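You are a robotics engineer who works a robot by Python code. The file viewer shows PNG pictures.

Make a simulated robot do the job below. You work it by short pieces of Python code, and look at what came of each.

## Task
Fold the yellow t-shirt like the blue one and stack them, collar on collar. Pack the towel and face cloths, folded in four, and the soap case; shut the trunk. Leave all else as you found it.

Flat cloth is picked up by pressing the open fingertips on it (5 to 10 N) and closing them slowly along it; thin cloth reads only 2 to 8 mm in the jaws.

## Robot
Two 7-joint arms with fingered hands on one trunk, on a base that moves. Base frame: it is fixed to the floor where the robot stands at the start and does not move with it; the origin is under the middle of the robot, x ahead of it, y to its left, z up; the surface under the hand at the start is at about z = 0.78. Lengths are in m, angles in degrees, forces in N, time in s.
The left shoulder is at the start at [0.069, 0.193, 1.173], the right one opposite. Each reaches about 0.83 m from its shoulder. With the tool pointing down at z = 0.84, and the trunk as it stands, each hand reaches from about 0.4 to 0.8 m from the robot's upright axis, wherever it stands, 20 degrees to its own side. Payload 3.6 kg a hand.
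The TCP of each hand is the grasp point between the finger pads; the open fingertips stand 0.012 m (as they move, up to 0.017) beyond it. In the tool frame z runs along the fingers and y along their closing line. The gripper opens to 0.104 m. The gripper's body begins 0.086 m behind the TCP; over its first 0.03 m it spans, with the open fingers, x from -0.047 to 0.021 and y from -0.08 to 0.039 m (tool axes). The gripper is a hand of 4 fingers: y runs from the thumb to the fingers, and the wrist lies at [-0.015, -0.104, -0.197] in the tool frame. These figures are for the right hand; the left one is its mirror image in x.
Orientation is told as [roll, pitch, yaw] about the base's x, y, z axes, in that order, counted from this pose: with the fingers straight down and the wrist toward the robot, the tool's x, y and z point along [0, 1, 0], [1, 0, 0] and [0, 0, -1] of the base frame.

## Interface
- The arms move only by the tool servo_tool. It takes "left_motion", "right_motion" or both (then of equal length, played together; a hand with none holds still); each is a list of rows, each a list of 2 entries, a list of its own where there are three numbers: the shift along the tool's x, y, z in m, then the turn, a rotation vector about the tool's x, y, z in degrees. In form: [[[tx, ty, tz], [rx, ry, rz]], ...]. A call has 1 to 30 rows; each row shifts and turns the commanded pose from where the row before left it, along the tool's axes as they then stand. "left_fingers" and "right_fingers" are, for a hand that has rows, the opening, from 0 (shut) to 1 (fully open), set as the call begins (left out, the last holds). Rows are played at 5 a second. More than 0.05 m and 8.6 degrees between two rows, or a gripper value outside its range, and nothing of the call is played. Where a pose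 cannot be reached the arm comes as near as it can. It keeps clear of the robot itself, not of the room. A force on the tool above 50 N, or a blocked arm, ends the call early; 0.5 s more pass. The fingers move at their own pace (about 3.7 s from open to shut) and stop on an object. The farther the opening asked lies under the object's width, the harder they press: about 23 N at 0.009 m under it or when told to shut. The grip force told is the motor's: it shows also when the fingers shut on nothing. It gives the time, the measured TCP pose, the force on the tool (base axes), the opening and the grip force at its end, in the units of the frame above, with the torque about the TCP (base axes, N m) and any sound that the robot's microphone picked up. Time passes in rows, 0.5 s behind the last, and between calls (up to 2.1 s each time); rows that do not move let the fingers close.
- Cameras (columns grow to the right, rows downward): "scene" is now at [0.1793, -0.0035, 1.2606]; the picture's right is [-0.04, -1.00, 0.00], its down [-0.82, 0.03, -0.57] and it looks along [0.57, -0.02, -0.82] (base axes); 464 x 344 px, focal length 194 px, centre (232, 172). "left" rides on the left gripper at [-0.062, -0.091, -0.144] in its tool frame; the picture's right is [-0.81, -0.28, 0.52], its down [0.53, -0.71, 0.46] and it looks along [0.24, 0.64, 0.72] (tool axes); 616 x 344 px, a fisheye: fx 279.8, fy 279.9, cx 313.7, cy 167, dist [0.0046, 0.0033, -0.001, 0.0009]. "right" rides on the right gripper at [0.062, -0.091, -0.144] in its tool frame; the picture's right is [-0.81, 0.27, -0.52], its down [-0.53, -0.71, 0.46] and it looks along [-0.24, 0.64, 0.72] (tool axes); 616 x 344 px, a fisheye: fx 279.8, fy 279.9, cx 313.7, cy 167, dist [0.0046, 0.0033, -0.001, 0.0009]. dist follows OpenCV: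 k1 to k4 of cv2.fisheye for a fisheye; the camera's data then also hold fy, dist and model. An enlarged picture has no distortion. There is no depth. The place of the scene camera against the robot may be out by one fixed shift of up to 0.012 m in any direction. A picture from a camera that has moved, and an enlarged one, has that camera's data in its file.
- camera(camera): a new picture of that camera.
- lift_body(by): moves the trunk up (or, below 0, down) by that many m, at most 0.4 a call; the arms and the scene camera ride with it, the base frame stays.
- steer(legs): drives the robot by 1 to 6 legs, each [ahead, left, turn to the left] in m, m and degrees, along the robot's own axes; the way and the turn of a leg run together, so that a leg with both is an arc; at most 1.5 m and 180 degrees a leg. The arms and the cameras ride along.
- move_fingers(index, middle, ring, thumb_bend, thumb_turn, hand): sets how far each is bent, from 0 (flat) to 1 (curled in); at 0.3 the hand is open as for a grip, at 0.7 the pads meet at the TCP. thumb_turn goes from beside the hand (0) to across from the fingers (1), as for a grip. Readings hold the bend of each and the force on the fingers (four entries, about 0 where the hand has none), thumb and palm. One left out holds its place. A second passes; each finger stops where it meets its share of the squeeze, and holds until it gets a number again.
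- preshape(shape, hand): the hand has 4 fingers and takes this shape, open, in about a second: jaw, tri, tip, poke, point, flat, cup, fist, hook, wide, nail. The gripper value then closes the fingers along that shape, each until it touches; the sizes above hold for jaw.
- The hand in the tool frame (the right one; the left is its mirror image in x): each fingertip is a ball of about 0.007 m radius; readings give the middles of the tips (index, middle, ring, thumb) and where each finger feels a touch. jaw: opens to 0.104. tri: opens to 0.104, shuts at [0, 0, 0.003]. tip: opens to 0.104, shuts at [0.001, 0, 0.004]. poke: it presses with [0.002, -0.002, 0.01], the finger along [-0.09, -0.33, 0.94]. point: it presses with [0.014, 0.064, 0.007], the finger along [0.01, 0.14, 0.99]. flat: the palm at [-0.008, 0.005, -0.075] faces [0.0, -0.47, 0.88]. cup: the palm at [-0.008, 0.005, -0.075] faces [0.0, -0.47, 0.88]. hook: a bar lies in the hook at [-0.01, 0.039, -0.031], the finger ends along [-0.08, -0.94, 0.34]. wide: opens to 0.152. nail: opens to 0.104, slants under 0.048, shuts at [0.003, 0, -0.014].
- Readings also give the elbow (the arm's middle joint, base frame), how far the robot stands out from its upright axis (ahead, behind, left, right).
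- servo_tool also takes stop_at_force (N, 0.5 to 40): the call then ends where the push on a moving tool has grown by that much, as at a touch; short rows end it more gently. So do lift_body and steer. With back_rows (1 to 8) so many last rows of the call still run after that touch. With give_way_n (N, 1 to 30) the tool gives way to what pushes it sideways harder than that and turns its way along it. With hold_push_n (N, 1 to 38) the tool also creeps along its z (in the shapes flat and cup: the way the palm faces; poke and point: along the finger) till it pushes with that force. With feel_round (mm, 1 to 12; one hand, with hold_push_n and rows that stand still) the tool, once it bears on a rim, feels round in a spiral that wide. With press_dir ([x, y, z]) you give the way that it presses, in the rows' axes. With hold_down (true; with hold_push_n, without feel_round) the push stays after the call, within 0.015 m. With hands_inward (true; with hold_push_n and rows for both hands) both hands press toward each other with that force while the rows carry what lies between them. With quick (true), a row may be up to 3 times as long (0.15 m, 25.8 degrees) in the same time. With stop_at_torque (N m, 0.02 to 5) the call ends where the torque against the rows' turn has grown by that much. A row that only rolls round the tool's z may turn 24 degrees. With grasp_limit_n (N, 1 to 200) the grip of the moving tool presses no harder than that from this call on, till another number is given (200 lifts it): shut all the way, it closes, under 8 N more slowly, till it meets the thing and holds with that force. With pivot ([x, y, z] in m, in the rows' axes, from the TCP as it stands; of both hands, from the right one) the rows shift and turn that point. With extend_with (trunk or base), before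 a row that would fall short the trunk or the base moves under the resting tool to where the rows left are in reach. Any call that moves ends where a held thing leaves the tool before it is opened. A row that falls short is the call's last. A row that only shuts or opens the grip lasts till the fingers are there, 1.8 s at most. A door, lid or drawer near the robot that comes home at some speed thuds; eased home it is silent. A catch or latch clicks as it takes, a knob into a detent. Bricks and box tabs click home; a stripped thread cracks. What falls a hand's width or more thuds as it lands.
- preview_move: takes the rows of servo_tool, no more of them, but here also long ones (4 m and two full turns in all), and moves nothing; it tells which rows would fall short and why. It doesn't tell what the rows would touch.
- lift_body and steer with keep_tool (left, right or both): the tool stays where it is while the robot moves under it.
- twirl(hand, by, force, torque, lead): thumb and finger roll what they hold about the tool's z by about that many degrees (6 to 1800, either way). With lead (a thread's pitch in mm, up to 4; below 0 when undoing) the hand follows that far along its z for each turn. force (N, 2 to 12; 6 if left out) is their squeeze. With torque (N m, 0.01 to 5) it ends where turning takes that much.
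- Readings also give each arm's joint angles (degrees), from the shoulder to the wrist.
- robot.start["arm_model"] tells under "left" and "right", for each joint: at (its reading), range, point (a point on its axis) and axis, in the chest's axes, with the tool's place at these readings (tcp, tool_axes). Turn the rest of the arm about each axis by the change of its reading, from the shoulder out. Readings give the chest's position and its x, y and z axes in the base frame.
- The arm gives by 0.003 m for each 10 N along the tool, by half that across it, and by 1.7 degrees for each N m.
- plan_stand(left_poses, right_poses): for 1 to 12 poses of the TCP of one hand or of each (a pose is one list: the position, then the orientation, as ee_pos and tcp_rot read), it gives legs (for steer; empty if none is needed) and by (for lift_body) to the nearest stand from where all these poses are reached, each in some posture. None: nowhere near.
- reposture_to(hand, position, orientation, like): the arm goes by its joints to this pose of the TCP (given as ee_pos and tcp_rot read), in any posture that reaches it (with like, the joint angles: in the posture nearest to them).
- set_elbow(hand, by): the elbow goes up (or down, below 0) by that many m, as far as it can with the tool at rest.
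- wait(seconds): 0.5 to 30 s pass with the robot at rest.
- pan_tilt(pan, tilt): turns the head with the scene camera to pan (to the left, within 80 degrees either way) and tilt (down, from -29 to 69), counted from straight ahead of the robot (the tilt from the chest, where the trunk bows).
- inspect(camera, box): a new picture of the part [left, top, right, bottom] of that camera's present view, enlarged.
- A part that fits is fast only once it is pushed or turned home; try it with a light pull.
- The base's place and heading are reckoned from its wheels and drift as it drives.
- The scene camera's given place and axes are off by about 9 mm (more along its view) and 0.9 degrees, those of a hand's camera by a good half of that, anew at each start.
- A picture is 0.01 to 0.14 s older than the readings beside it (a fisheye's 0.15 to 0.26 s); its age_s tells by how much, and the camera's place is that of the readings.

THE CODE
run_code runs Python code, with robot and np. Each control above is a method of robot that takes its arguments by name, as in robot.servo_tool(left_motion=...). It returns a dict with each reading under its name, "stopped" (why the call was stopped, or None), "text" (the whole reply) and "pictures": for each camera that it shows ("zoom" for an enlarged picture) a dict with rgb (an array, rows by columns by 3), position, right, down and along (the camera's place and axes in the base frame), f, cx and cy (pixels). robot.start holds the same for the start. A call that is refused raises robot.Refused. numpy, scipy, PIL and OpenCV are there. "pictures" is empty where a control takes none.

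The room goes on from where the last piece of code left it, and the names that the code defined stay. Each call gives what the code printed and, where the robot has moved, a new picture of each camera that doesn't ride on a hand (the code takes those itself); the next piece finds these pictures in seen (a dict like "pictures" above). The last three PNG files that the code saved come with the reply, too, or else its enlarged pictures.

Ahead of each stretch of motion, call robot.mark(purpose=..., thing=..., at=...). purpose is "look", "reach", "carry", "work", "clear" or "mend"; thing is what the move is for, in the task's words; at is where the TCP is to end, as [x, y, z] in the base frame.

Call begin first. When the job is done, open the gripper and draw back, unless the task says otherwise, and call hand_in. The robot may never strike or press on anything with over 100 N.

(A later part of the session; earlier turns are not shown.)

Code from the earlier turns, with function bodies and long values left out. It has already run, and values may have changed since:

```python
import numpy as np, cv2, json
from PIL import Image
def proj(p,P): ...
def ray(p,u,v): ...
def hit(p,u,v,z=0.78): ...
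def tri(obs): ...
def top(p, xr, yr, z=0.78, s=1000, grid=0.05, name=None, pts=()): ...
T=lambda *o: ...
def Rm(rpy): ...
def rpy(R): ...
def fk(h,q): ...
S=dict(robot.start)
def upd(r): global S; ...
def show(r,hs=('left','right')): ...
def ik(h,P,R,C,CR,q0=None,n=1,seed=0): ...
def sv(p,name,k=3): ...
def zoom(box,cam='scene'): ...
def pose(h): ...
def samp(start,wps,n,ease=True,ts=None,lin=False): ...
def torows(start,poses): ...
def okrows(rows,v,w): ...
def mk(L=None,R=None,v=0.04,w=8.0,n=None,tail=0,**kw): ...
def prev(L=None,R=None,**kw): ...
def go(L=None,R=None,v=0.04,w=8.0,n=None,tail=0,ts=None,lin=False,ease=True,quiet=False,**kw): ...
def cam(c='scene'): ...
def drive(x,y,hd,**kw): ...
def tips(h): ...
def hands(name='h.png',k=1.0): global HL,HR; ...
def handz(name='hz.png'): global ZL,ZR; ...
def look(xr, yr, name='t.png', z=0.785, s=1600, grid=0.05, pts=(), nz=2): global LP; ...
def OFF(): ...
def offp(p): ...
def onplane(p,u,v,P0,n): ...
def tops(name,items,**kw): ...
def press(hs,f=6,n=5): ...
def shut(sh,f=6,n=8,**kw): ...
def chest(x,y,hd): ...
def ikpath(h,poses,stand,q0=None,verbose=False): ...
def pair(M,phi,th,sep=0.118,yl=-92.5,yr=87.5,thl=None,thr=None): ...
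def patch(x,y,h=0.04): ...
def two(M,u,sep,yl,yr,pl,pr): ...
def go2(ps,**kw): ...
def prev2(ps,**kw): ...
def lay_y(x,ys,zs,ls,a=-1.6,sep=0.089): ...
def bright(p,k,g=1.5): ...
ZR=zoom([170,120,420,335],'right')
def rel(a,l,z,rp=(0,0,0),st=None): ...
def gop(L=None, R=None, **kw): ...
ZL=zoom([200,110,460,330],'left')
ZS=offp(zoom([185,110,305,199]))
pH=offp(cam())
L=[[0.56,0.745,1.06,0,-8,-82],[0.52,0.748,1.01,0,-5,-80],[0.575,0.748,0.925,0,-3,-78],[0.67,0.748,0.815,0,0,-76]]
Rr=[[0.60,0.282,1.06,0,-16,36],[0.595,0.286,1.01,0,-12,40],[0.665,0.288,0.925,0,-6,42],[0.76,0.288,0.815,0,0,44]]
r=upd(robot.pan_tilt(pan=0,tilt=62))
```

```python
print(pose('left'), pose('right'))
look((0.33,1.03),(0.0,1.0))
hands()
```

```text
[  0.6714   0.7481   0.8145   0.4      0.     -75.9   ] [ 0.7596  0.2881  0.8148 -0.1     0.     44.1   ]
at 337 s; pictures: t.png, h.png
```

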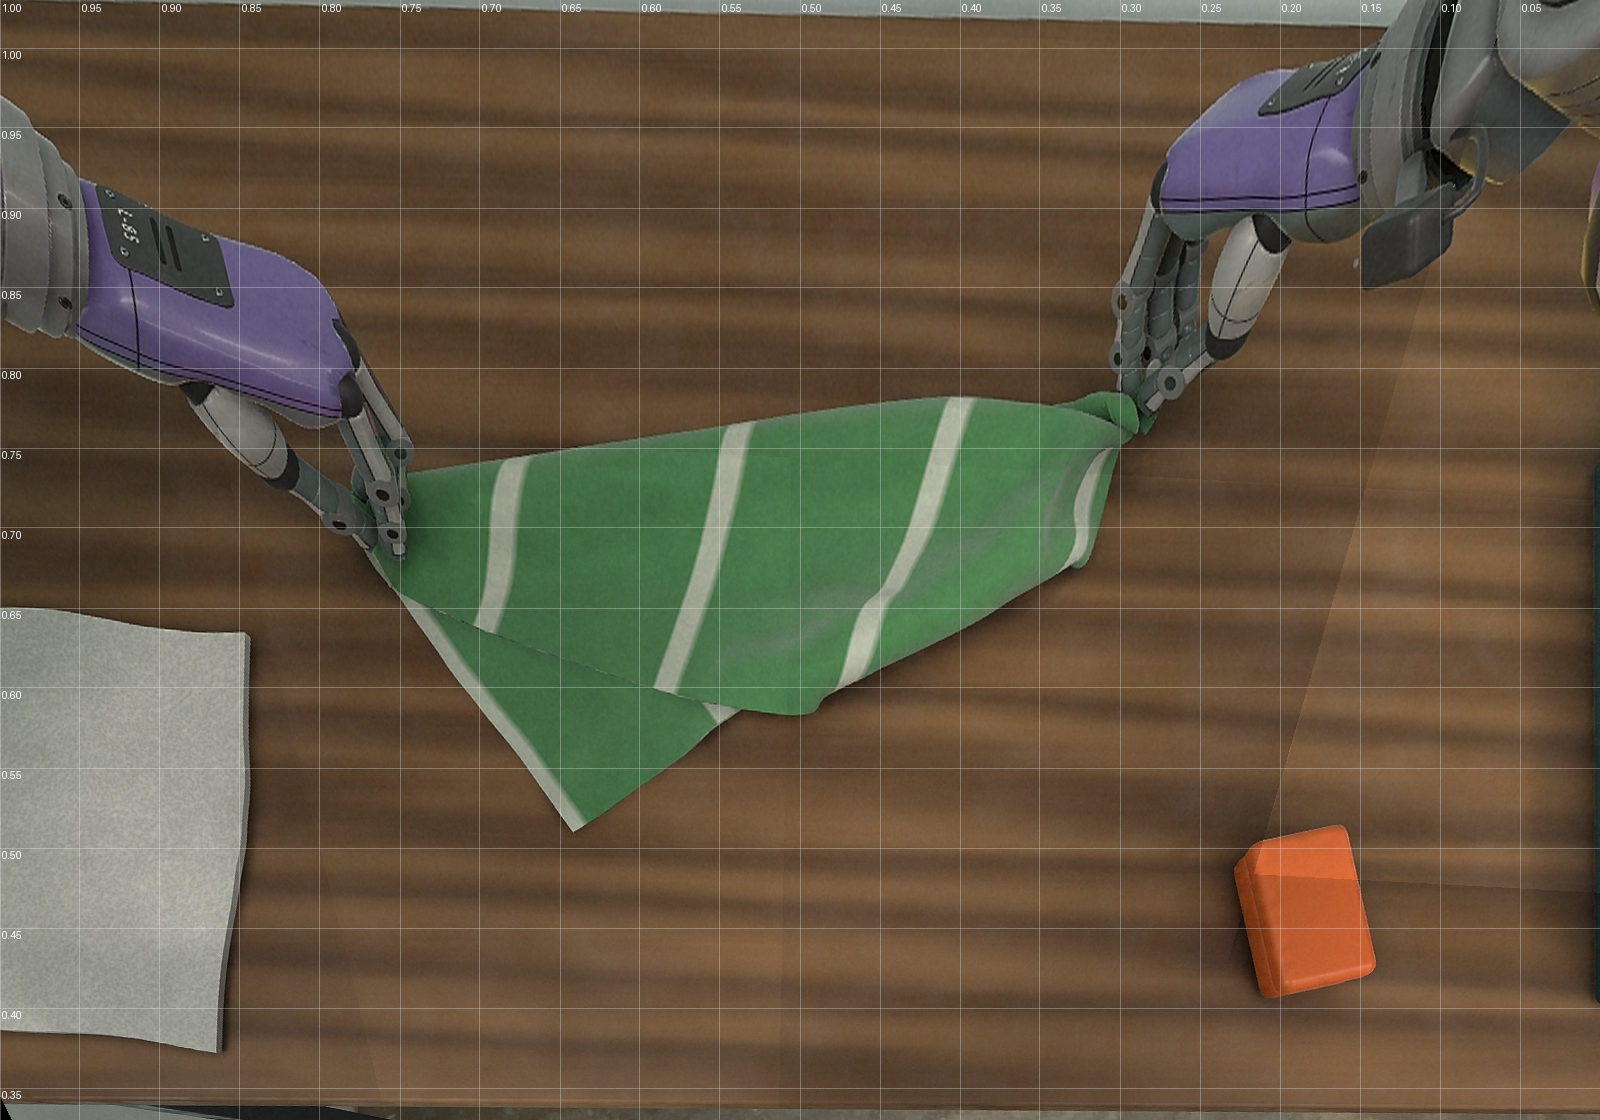

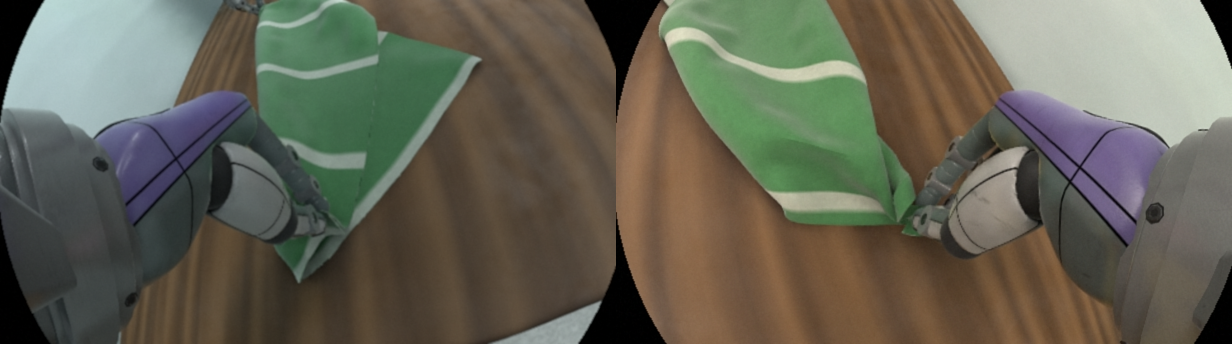

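```python
robot.mark(purpose='mend',thing='towel',at=[0.52,0.26,1.06])
L=[[0.62,0.742,0.90,0,0,-78],[0.53,0.732,1.0,0,0,-80],[0.465,0.725,1.065,0,0,-82]]
R=[[0.70,0.28,0.90,0,0,46],[0.60,0.268,1.0,0,0,49],[0.525,0.26,1.065,0,0,51]]
print(np.linalg.norm(np.array(L)[:,:3]-np.array(R)[:,:3],axis=1), np.linalg.norm(pose('left')[:3]-pose('right')[:3]))
r=prev(L,R); print(r['text'])
```

```text
[0.4689 0.4693 0.4689] 0.468379472223111
12 rows: every row is in reach
left fingertips at the last pose, as now bent (base frame): [[0.461, 0.72, 1.061], [0.48, 0.725, 1.061], [0.493, 0.73, 1.066], [0.466, 0.73, 1.063]]
right fingertips at the last pose, as now bent (base frame): [[0.53, 0.273, 1.062], [0.534, 0.252, 1.064], [0.547, 0.244, 1.066], [0.523, 0.261, 1.066]]
every row is in reach
left fingertips at the last pose, as now bent (base frame): [[0.461, 0.72, 1.061], [0.48, 0.725, 1.061], [0.493, 0.73, 1.066], [0.466, 0.73, 1.063]]
right fingertips at the last pose, as now bent (base frame): [[0.53, 0.273, 1.062], [0.534, 0.252, 1.064], [0.547, 0.244, 1.066], [0.523, 0.261, 1.066]]
at 337 s; pictures: scene
```

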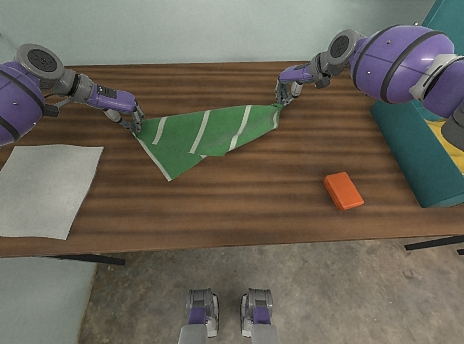

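```python
r=go(L,R)
p=cam(); hands()
q=zoom([80,60,400,300]); sv(q,'z.png',2) if q['rgb'].shape[1]<700 else sv(q,'z.png',1)
```

```text
t 340.0 stopped None base [0.1043, 0.5007, -3.0] chest [0.1537, 0.495, 1.1833] [-0.407, 0.129]
  left [0.4654, 0.7268, 1.0664] [0.0, -0.1, -81.9] F [0.6, -0.1, -0.3] w 0.0 g 22.9 [0.0, 0.0, 0.0, 0.0, 0.0, 0.0] q [83.1, 86.0, -35.7, 124.5, 123.0, -78.5, -38.7] el [0.243, 0.994, 1.172]
  right [0.5259, 0.2599, 1.0659] [0.1, -0.2, 51.2] F [-0.2, 0.5, 0.0] w 0.0007 g 23.5 [0.0, 0.0, 0.0, 0.0, 0.0, 0.0] q [131.8, 76.3, -88.3, 120.4, 106.9, -64.8, -9.7] el [0.245, 0.001, 1.2]
  >> left joints allow a turn about the tool's z of: [160.0, -50.0]
  >> right joints allow a turn about the tool's z of: [180.0, -170.0]
at 341 s; pictures: scene, h.png, z.png
```

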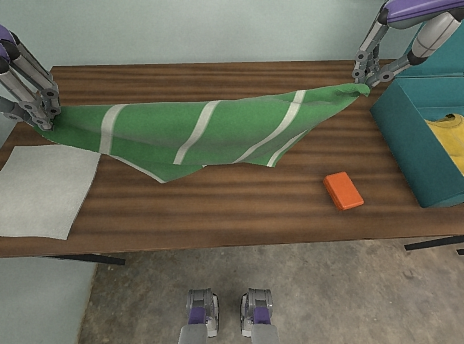

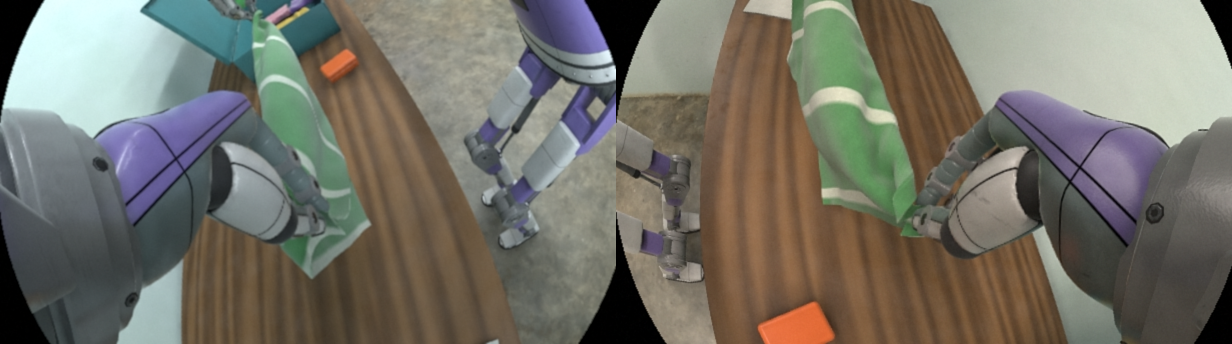

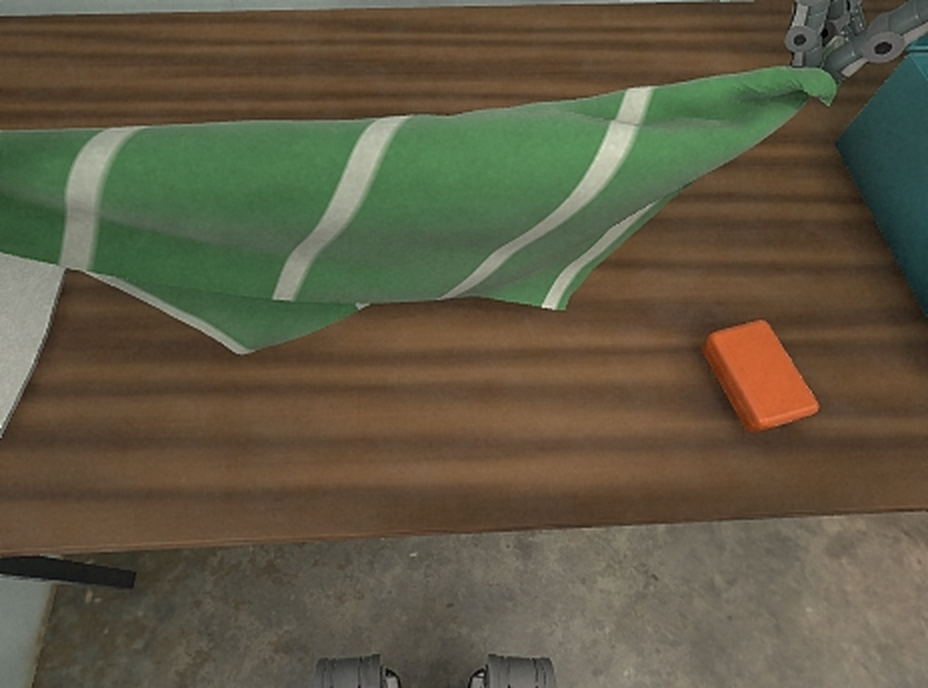

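```python
B=tri([(q,565,309),(HR,206,203)]); D=tri([(q,243,353),(HL,370,226)])
print(B,D)
print(hit(q,565,309,0.785),hit(q,243,353,0.785))
a=zoom([150,130,330,260],'right'); b=zoom([270,90,420,290],'left')
sv(a,'a.png',1); sv(b,'b.png',1)
```

```text
(array([0.3534, 0.2818, 1.0982]), [np.float64(0.09596047492672438), np.float64(0.09596047492672444)]) (array([0.35  , 0.5866, 0.9792]), [np.float64(0.15840035975130431), np.float64(0.15840035975130448)])
[ 0.2437 -0.021   0.785 ] [0.2153 0.4604 0.785 ]
at 342 s; pictures: a.png, b.png
```

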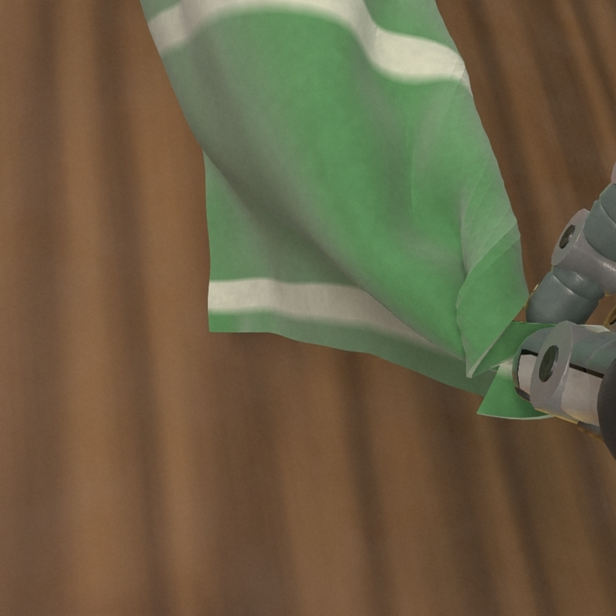

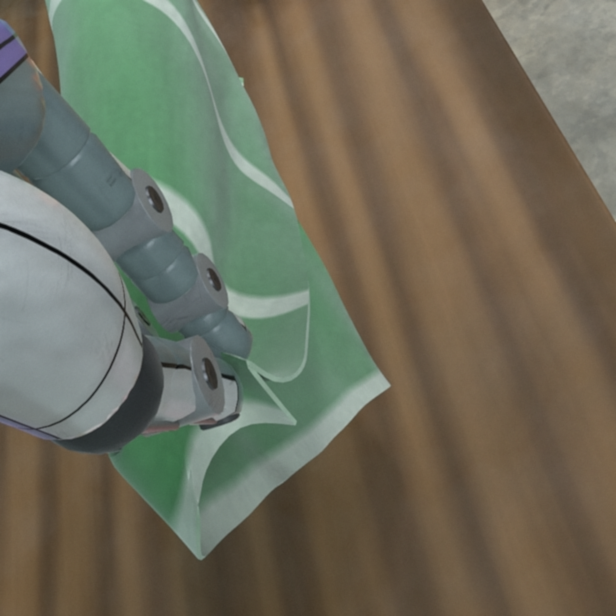

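```python
print(q['rgb'].shape)
print(tri([(q,282.5,154.5),(a,209,332)]), tri([(q,121.5,176.5),(b,390,385)]), tri([(q,282.5,154.5),(b,243,80)]))
print(tri([(a,209,332),(b,243,80)]))
```

```text
(344, 464, 3)
(array([0.5137, 0.3632, 0.8107]), [np.float64(0.0010993123039953771), np.float64(0.0010993123039952967)]) (array([0.4771, 0.6425, 0.8313]), [np.float64(0.0030049432530385774), np.float64(0.00300494325303871)]) (array([0.5137, 0.363 , 0.8157]), [np.float64(0.0034528501053126175), np.float64(0.0034528501053126067)])
(array([0.515 , 0.3619, 0.8169]), [np.float64(0.0016619731858799759), np.float64(0.0016619731858799544)])
at 342 s; pictures: none, as the robot has not moved
```

```python
robot.mark(purpose='mend',thing='towel',at=[0.763,0.29,0.85])
L0=np.array([0.465,0.725,1.065]); R0_=np.array([0.525,0.26,1.065]); nrm=np.array([0.992,0.127,0])
ds=[(0.012,-0.025),(0.06,-0.048),(0.12,-0.085),(0.185,-0.143),(0.24,-0.21)]
L=[list(L0+nrm*d+[0,0,dz])+[0,0,-82+6*d/0.24] for d,dz in ds]; R=[list(R0_+nrm*d+[0,0,dz])+[0,0,51-7*d/0.24] for d,dz in ds]
r=gop(L,R,v=0.025)
look((0.33,1.03),(0.0,1.0)); hands()
```

```text
17 rows: every row is in reach
left fingertips at the last pose, as now bent (base frame): [[0.699, 0.747, 0.849], [0.717, 0.754, 0.848], [0.729, 0.76, 0.853], [0.703, 0.758, 0.85]]
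right fingertips at the last pose, as now bent (base frame): [[0.768, 0.302, 0.85], [0.769, 0.281, 0.852], [0.782, 0.271, 0.854], [0.759, 0.291, 0.854]]
t 345.5 stopped None base [0.1043, 0.5007, -3.0] chest [0.1541, 0.495, 1.182] [-0.407, 0.129]
  left [0.7027, 0.7535, 0.8533] [-0.3, 0.2, -76.4] F [0.4, -0.1, -0.3] w 0.0 g 23.2 [0.1, 0.1, 0.1, 0.0, 0.0, 0.0] q [85.3, 44.0, -49.8, 57.9, 96.9, -77.8, -71.2] el [0.405, 0.876, 1.06]
  right [0.7618, 0.2896, 0.8543] [0.0, 0.6, 44.1] F [-0.2, 0.5, 0.6] w 0.0007 g 22.5 [0.1, 0.0, 0.1, 0.1, 0.1, 0.0] q [105.9, 33.4, -91.5, 55.5, 106.4, -45.7, -34.4] el [0.424, 0.14, 1.115]
  >> left joints allow a turn about the tool's z of: [30.0, -210.0]
  >> right joints allow a turn about the tool's z of: [10.0, -20.0]
at 346 s; pictures: scene, t.png, h.png
```

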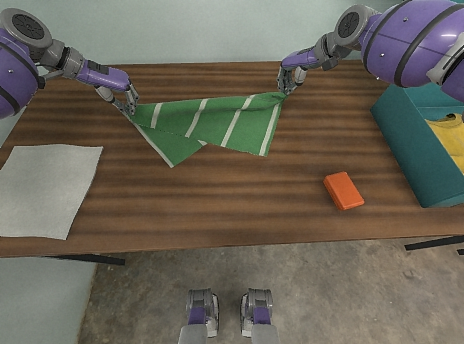

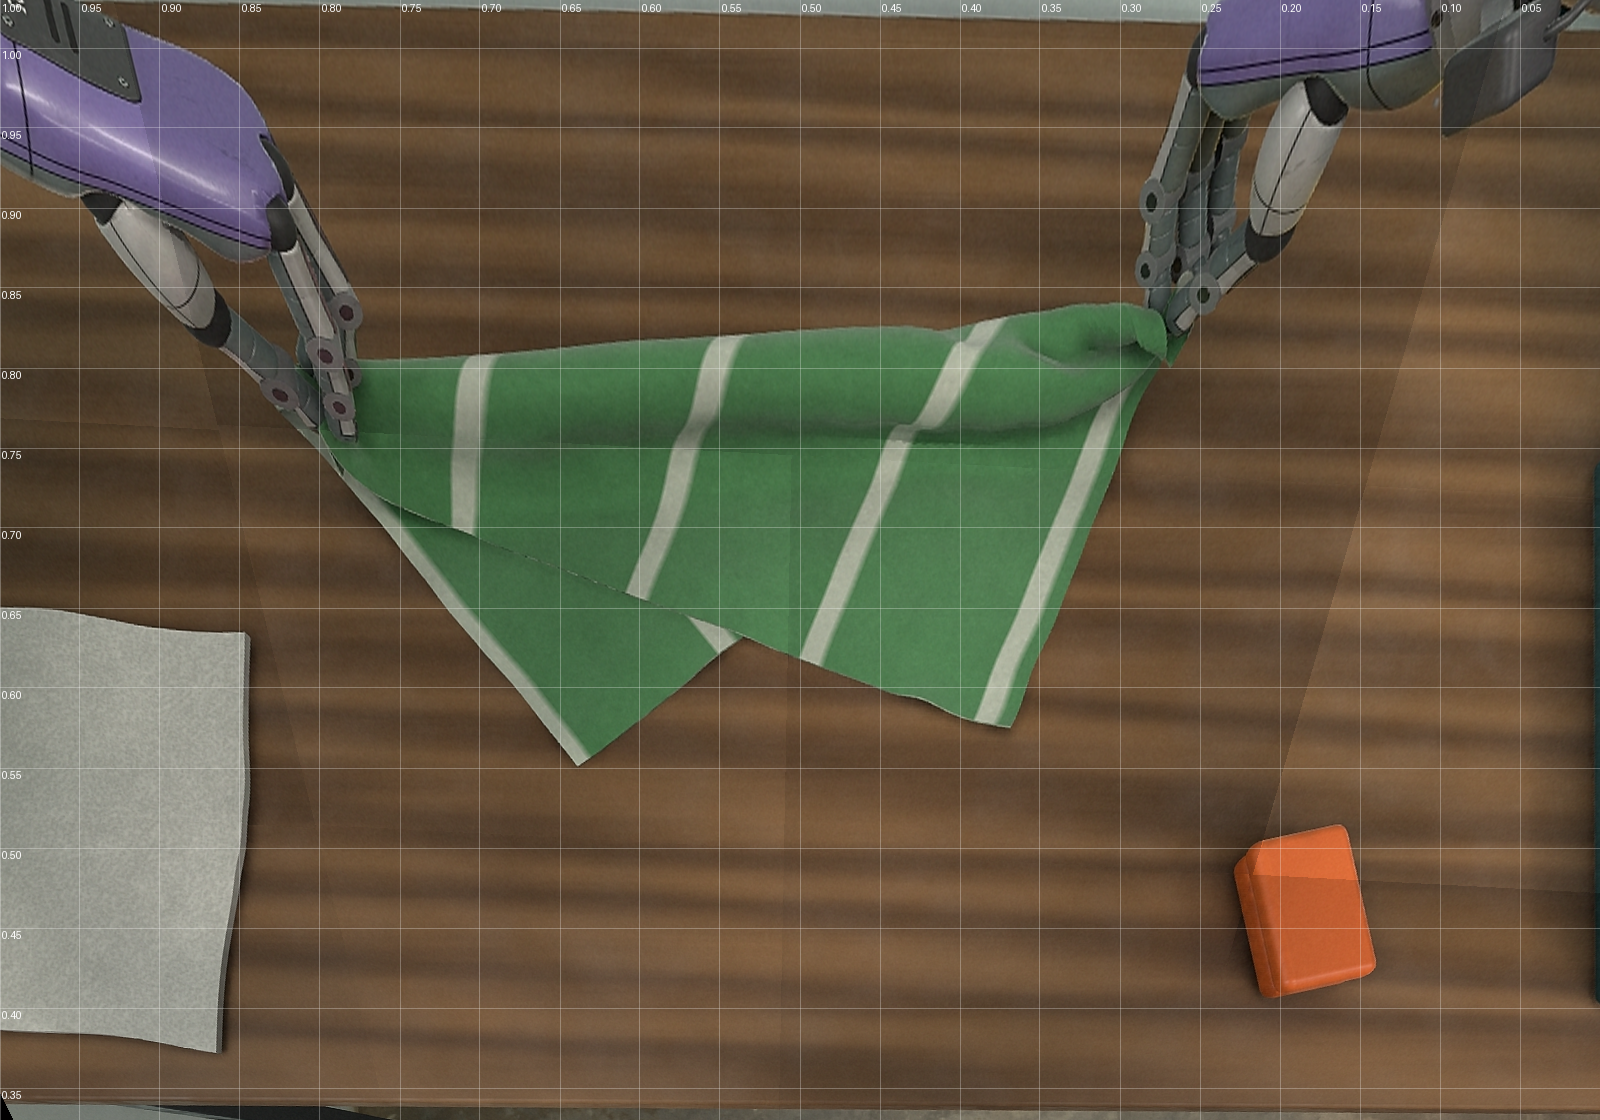

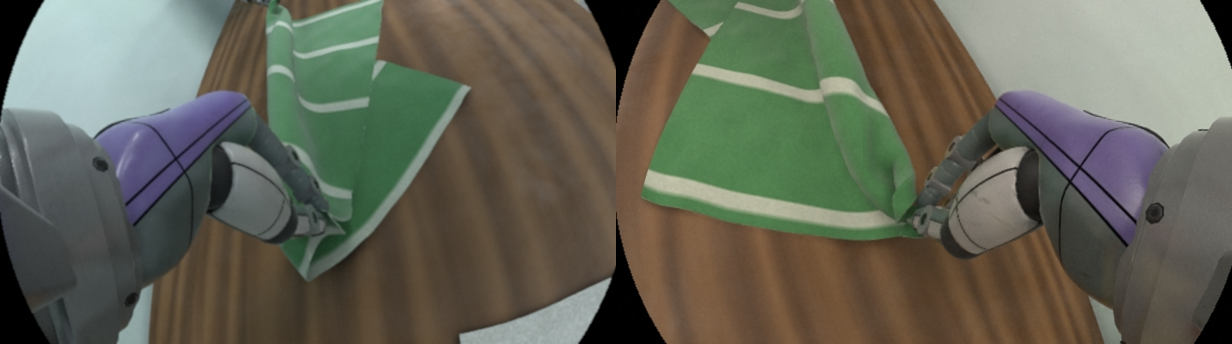

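```python
robot.mark(purpose='reach',thing='towel',at=[0.611,0.386,0.80])
r=go(None,[[0.763,0.29,0.862,0,0,44]],n=5,right_fingers=0.34)
r=gop(None,[[0.745,0.305,0.90,0,0,42],[0.66,0.36,0.89,0,0,33],[0.611,0.385,0.84,0,0,28]])
hands(); handz()
top([ZR,HR],(0.52,0.72),(0.28,0.5),z=0.783,s=4000,grid=0.02,name='t.png',pts=[t[:2] for t in tips('right')] if False else ())
print(tips('right'))
```

```text
t 346.9 stopped None base [0.1043, 0.5007, -3.0] chest [0.1541, 0.495, 1.182] [-0.407, 0.129]
  right [0.7639, 0.2894, 0.8616] [-0.1, -0.2, 44.0] F [-0.2, 0.4, 0.4] w 0.036 g 0.0 [0.0, 0.0, 0.1, 0.0, 0.0, 0.0] q [106.3, 33.8, -91.0, 56.1, 106.3, -45.7, -34.2] el [0.423, 0.138, 1.118]
  >> right joints allow a turn about the tool's z of: [20.0, -20.0]
8 rows: every row is in reach
right fingertips at the last pose, as now bent (base frame): [[0.63, 0.403, 0.836], [0.638, 0.388, 0.836], [0.646, 0.373, 0.84], [0.588, 0.374, 0.837]]
t 349.1 stopped None base [0.1043, 0.5007, -3.0] chest [0.1538, 0.495, 1.1832] [-0.407, 0.129]
  right [0.6103, 0.3859, 0.8409] [0.1, 0.0, 28.0] F [-0.3, 0.0, 0.3] w 0.036 g 0.1 [0.0, 0.0, 0.1, 0.0, 0.0, 0.0] q [110.1, 45.1, -106.3, 110.8, 45.9, -45.4, 54.4] el [0.387, 0.088, 1.134]
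  >> right joints allow a turn about the tool's z of: [140.0, -20.0]
[[0.6299 0.4033 0.837 ]
 [0.6378 0.3881 0.8374]
 [0.6457 0.3726 0.8409]
 [0.5875 0.3737 0.8376]]
at 349 s; pictures: scene, h.png, hz.png, t.png
```

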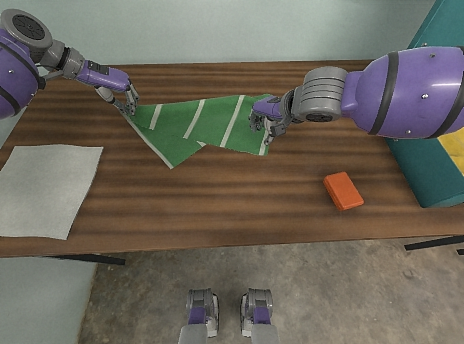

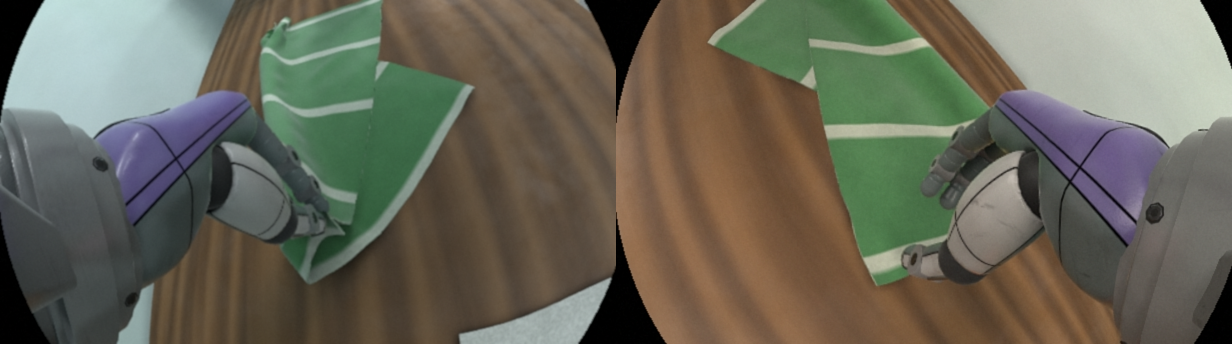

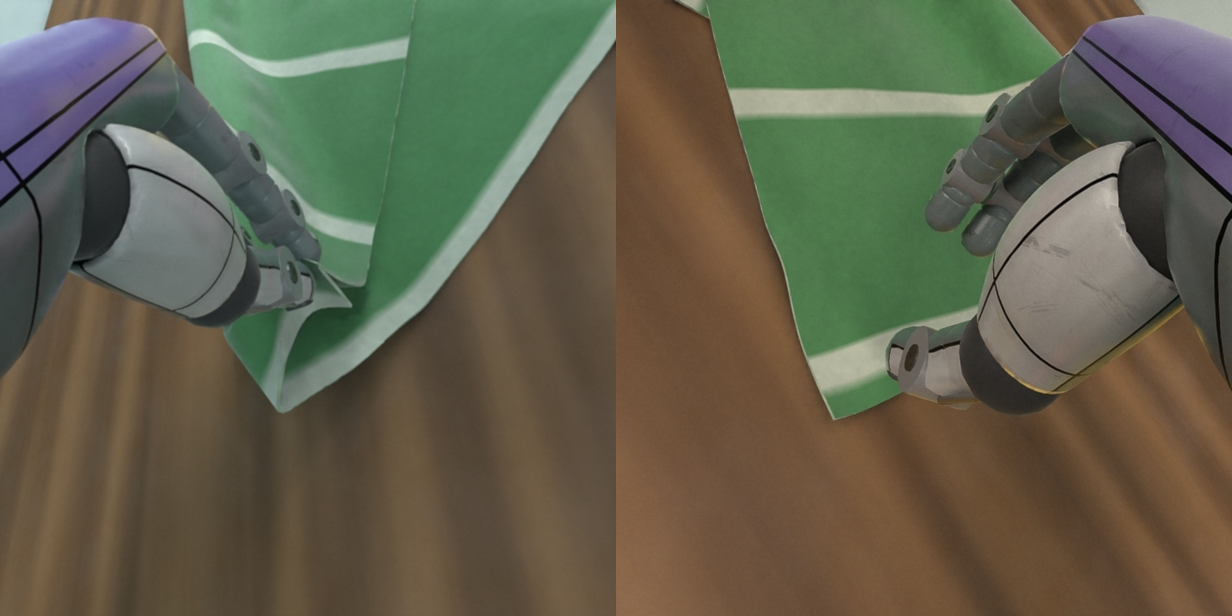

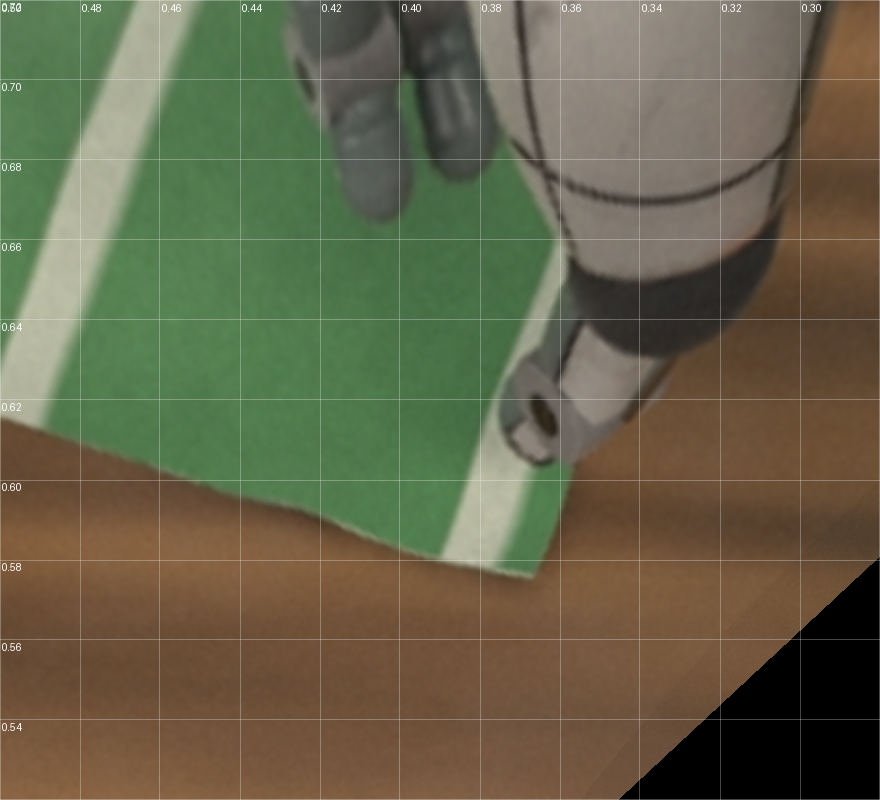

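```python
r=go(None,[[0.613,0.388,0.803,0,0,28]],v=0.02)
r=press(['right'],6,5)
r=shut(dict(right=0.0),6,8)
handz()
```

```text
t 350.0 stopped None base [0.1043, 0.5007, -3.0] chest [0.1538, 0.495, 1.1832] [-0.407, 0.129]
  right [0.6138, 0.3884, 0.8022] [0.1, 0.1, 28.1] F [0.1, 0.1, 0.0] w 0.036 g 0.1 [0.0, 0.1, 0.1, 0.0, 0.0, 0.0] q [104.7, 42.9, -106.2, 106.1, 41.0, -42.6, 55.4] el [0.39, 0.097, 1.11]
  >> right joints allow a turn about the tool's z of: [150.0, -20.0]
t 351.4 stopped None base [0.1043, 0.5007, -3.0] chest [0.1534, 0.495, 1.1833] [-0.407, 0.129]
  right [0.6135, 0.388, 0.7926] [0.1, 0.1, 28.0] F [-0.9, -0.3, 5.1] w 0.0364 g 0.1 [0.0, 0.1, 0.0, 0.0, 0.0, 0.1] q [103.2, 42.6, -106.0, 105.0, 39.7, -41.9, 55.6] el [0.39, 0.099, 1.104]
  >> right joints allow a turn about the tool's z of: [150.0, -20.0]
t 355.0 stopped None base [0.1043, 0.5007, -3.0] chest [0.1534, 0.4951, 1.1832] [-0.407, 0.129]
  right [0.614, 0.3884, 0.7919] [0.1, -0.1, 28.1] F [-0.5, 1.3, 5.6] w 0.0 g 22.5 [0.0, 0.0, 0.1, 0.1, 0.0, 0.1] q [102.9, 42.6, -105.9, 104.9, 39.5, -41.7, 55.6] el [0.389, 0.099, 1.103]
  >> right joints allow a turn about the tool's z of: [150.0, -20.0]
[[[0.0069, 0.0005, 0.0036], [-0.0119, -0.0022, 0.0029], [-0.0284, -0.0005, -0.0007], [-0.0017, 0.0049, 0.0011]]]
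at 355 s; pictures: scene, hz.png
```

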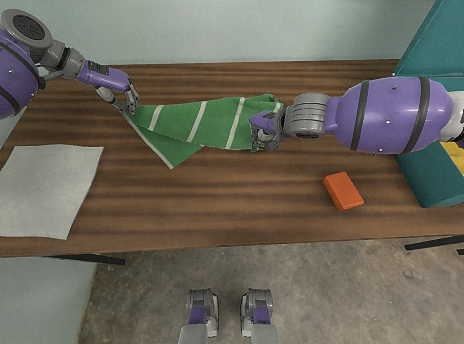

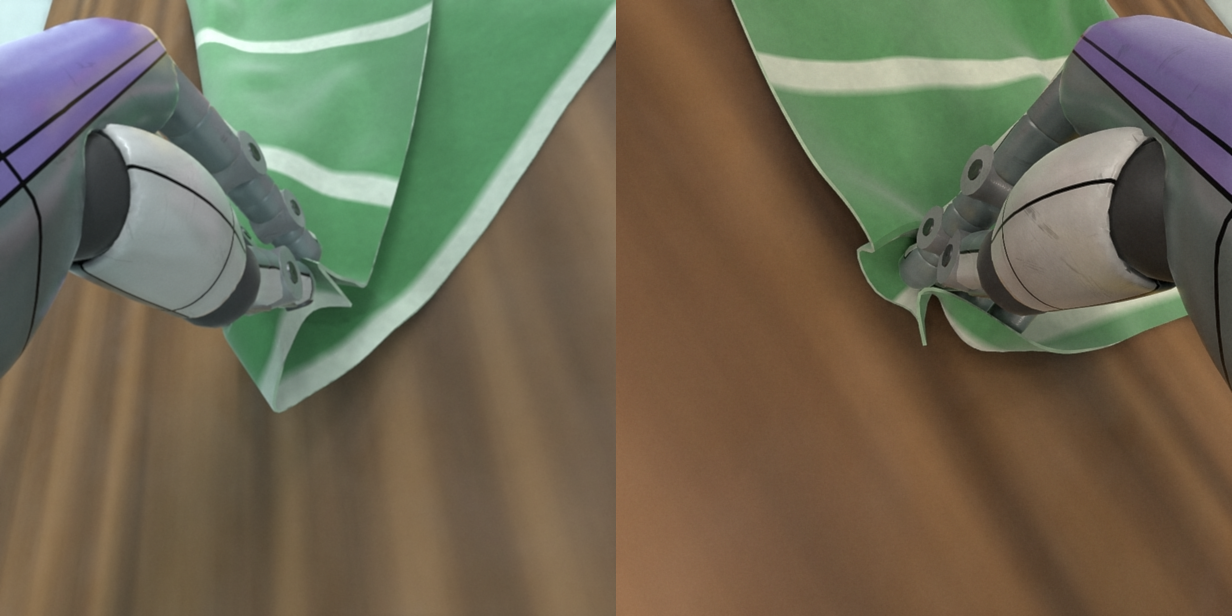

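```python
robot.mark(purpose='work',thing='towel',at=[0.465,0.35,1.085])
L=[[0.695,0.753,0.87,0,0,-75],[0.63,0.752,0.95,0,0,-71],[0.54,0.75,1.04,0,0,-67],[0.48,0.748,1.085,0,0,-65]]
R=[[0.613,0.384,0.83,0,0,29],[0.59,0.365,0.94,0,0,36],[0.52,0.355,1.04,0,0,42],[0.466,0.352,1.085,0,0,45]]
print(np.linalg.norm(np.array(L)[:,:3]-np.array(R)[:,:3],axis=1))
r=gop(L,R,v=0.035)
hands()
q=zoom([40,60,400,300]); sv(q,'z.png',2)
```

```text
[0.3801 0.3892 0.3955 0.3962]
13 rows: every row is in reach
left fingertips at the last pose, as now bent (base frame): [[0.478, 0.741, 1.08], [0.495, 0.752, 1.08], [0.505, 0.76, 1.085], [0.48, 0.753, 1.082]]
right fingertips at the last pose, as now bent (base frame): [[0.461, 0.358, 1.079], [0.472, 0.343, 1.079], [0.485, 0.333, 1.082], [0.47, 0.355, 1.081]]
t 358.1 stopped None base [0.1043, 0.5007, -3.0] chest [0.1538, 0.4949, 1.1837] [-0.407, 0.129]
  left [0.4801, 0.749, 1.0855] [0.1, -0.1, -65.3] F [0.5, 0.2, -0.4] w 0.0 g 22.8 [0.1, 0.1, 0.1, 0.0, 0.1, 0.0] q [85.1, 91.6, -35.6, 124.4, 119.9, -74.0, -26.8] el [0.218, 0.997, 1.19]
  right [0.4651, 0.3529, 1.0817] [0.0, 0.0, 44.8] F [-0.1, 0.2, 0.0] w 0.0 g 2.9 [0.0, 0.0, 0.0, 0.0, 0.0, 0.0] q [141.7, 69.1, -90.7, 139.3, 96.5, -63.9, 26.5] el [0.273, 0.014, 1.231]
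  >> left joints allow a turn about the tool's z of: [160.0, -60.0]
  >> right joints allow a turn about the tool's z of: [10.0, -200.0]
at 359 s; pictures: scene, h.png, z.png
```

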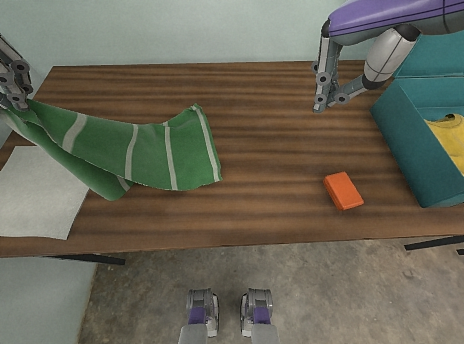

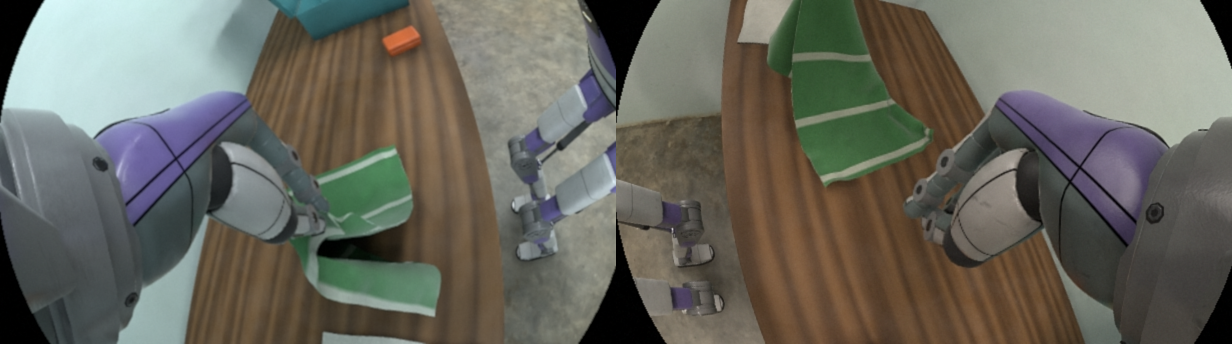

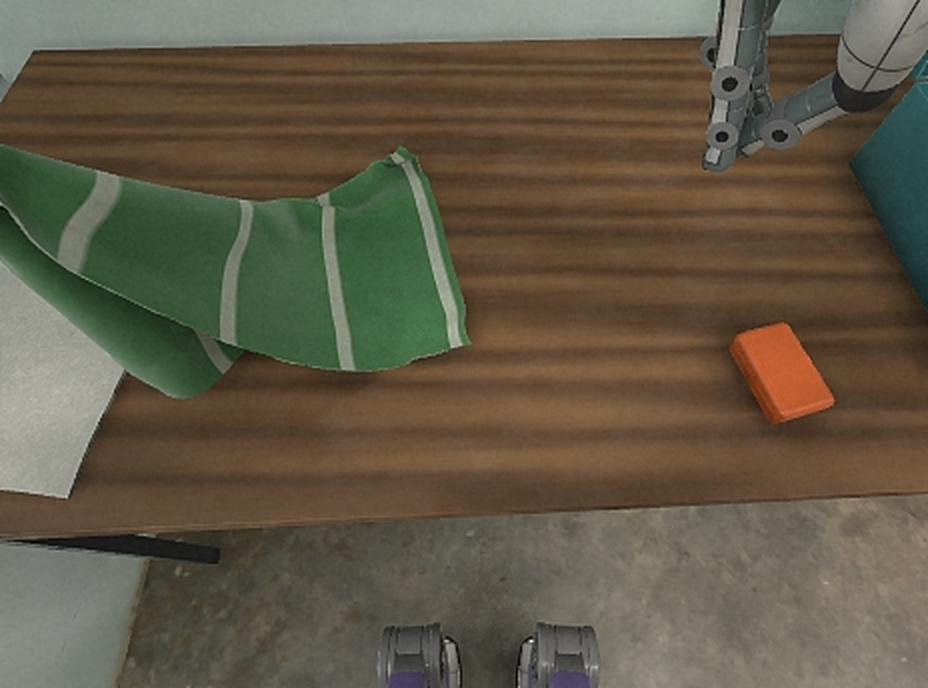

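```python
print(S['left_fingertips'],S['right_fingertips'])
look((0.36,0.9),(0.35,0.95),s=2000)
top([HR,zoom([160,20,340,200],'right')],(0.36,0.9),(0.35,0.95),z=0.783,s=2000,grid=0.05,name='u.png')
```

```text
[[-0.0059, 0.0063, 0.0052], [0.0136, 0.0031, 0.0048], [0.027, -0.0004, -0.0006], [0.0004, -0.0042, 0.0033]] [[0.0107, 0.0055, 0.0057], [-0.0123, 0.0007, 0.0041], [-0.0283, 0.0044, 0.0003], [-0.0009, 0.0003, -0.0026]]
at 363 s; pictures: t.png, u.png
```

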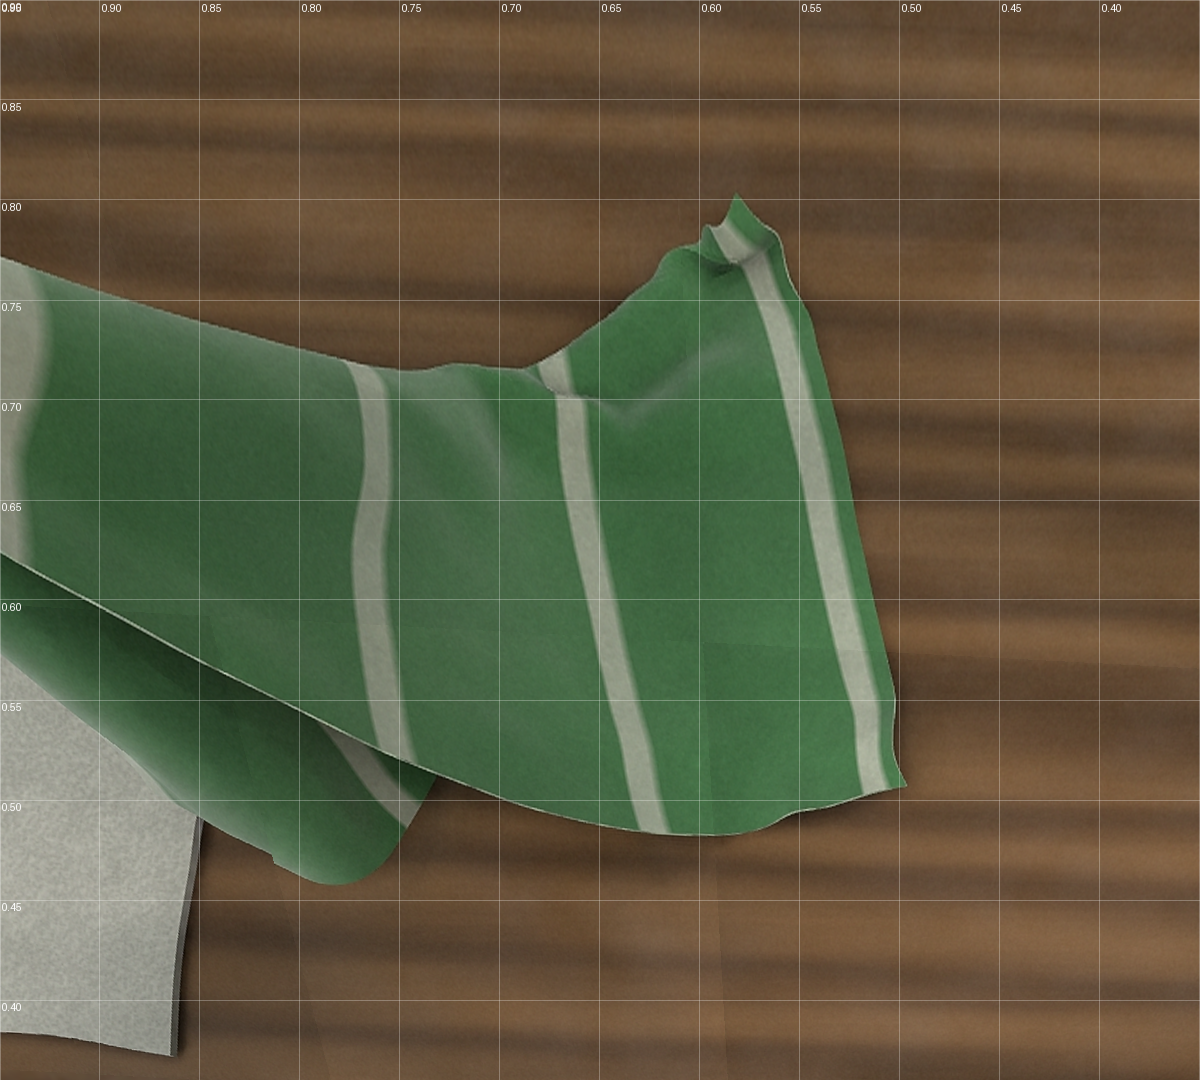

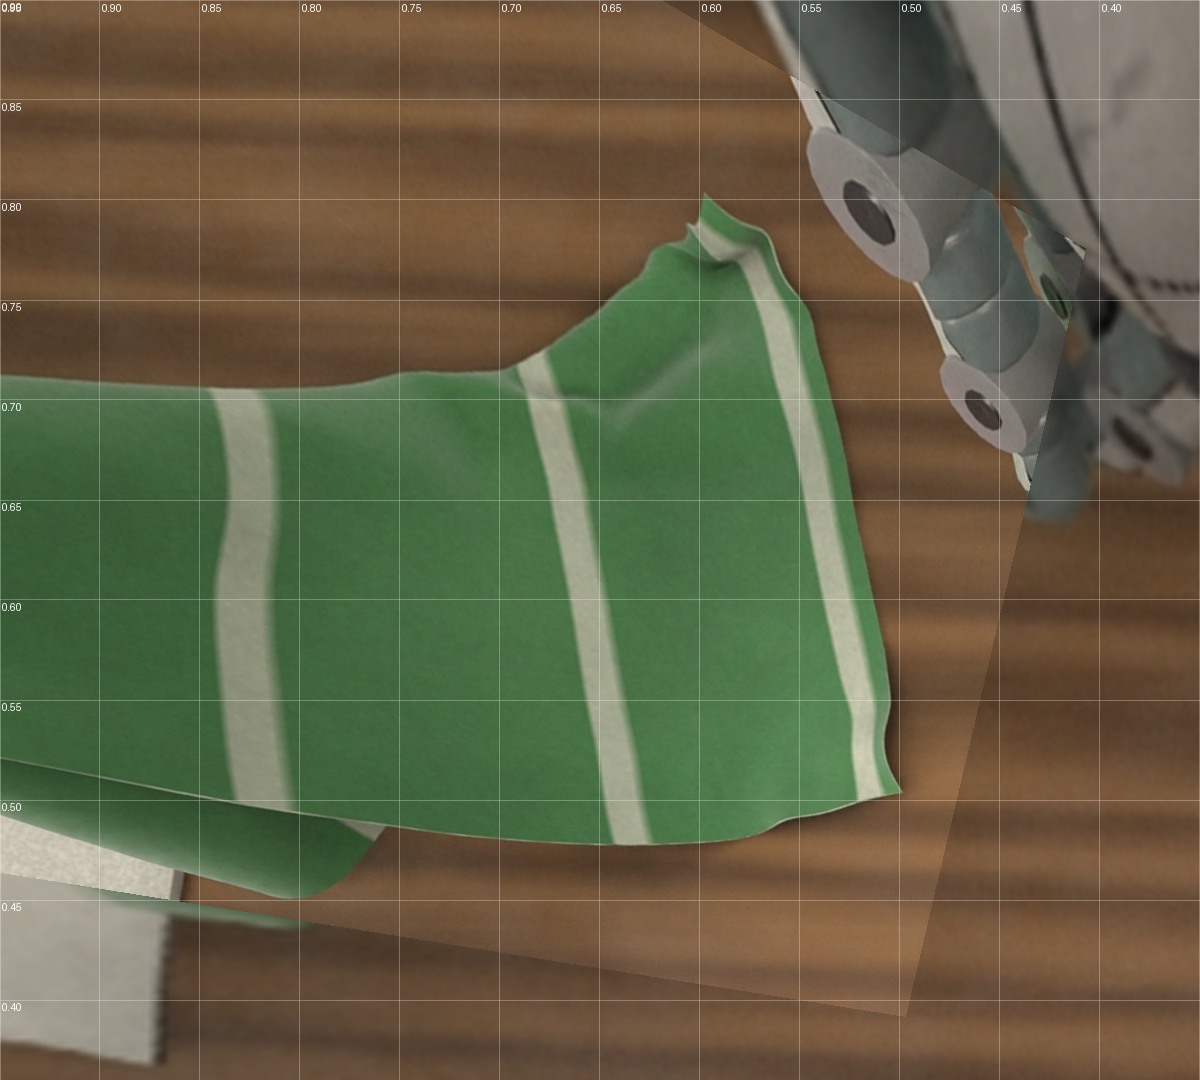

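```python
robot.mark(purpose='mend',thing='towel',at=[0.532,0.537,0.80])
L=[[0.48,0.74,1.075,0,0,-65],[0.48,0.73,1.062,0,0,-65]]
R=[[0.505,0.46,0.95,0,0,50],[0.531,0.535,0.84,0,0,55]]
r=gop(L,R,right_fingers=0.40)
hands(); handz()
top([ZR,HR],(0.44,0.64),(0.44,0.66),z=0.783,s=4000,grid=0.02,name='t.png')
print(tips('right'))
```

```text
10 rows: every row is in reach
left fingertips at the last pose, as now bent (base frame): [[0.478, 0.722, 1.056], [0.495, 0.733, 1.056], [0.505, 0.741, 1.061], [0.48, 0.734, 1.058]]
right fingertips at the last pose, as now bent (base frame): [[0.526, 0.542, 0.836], [0.543, 0.529, 0.836], [0.557, 0.521, 0.84], [0.532, 0.534, 0.842]]
t 365.4 stopped None base [0.1043, 0.5007, -3.0] chest [0.1537, 0.4949, 1.1835] [-0.407, 0.129]
  left [0.4812, 0.7296, 1.0615] [0.1, -0.1, -64.8] F [0.6, 0.1, -0.1] w 0.0 g 23.3 [0.1, 0.0, 0.1, 0.1, 0.0, 0.1] q [82.8, 90.2, -37.3, 128.0, 115.5, -69.5, -23.4] el [0.225, 0.997, 1.184]
  right [0.5315, 0.5346, 0.8399] [0.1, 0.2, 54.9] F [-0.4, 0.3, 0.5] w 0.0416 g 0.0 [0.1, 0.0, 0.1, 0.0, 0.1, 0.0] q [109.6, 27.3, -107.4, 113.7, 47.9, -44.6, 46.0] el [0.441, 0.168, 1.125]
  >> left joints allow a turn about the tool's z of: [170.0, -40.0]
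  >> right joints allow a turn about the tool's z of: [140.0, -20.0]
[[0.5429 0.5616 0.8364]
 [0.5573 0.5514 0.8364]
 [0.5701 0.5417 0.84  ]
 [0.5155 0.5113 0.837 ]]
at 366 s; pictures: scene, h.png, hz.png, t.png
```

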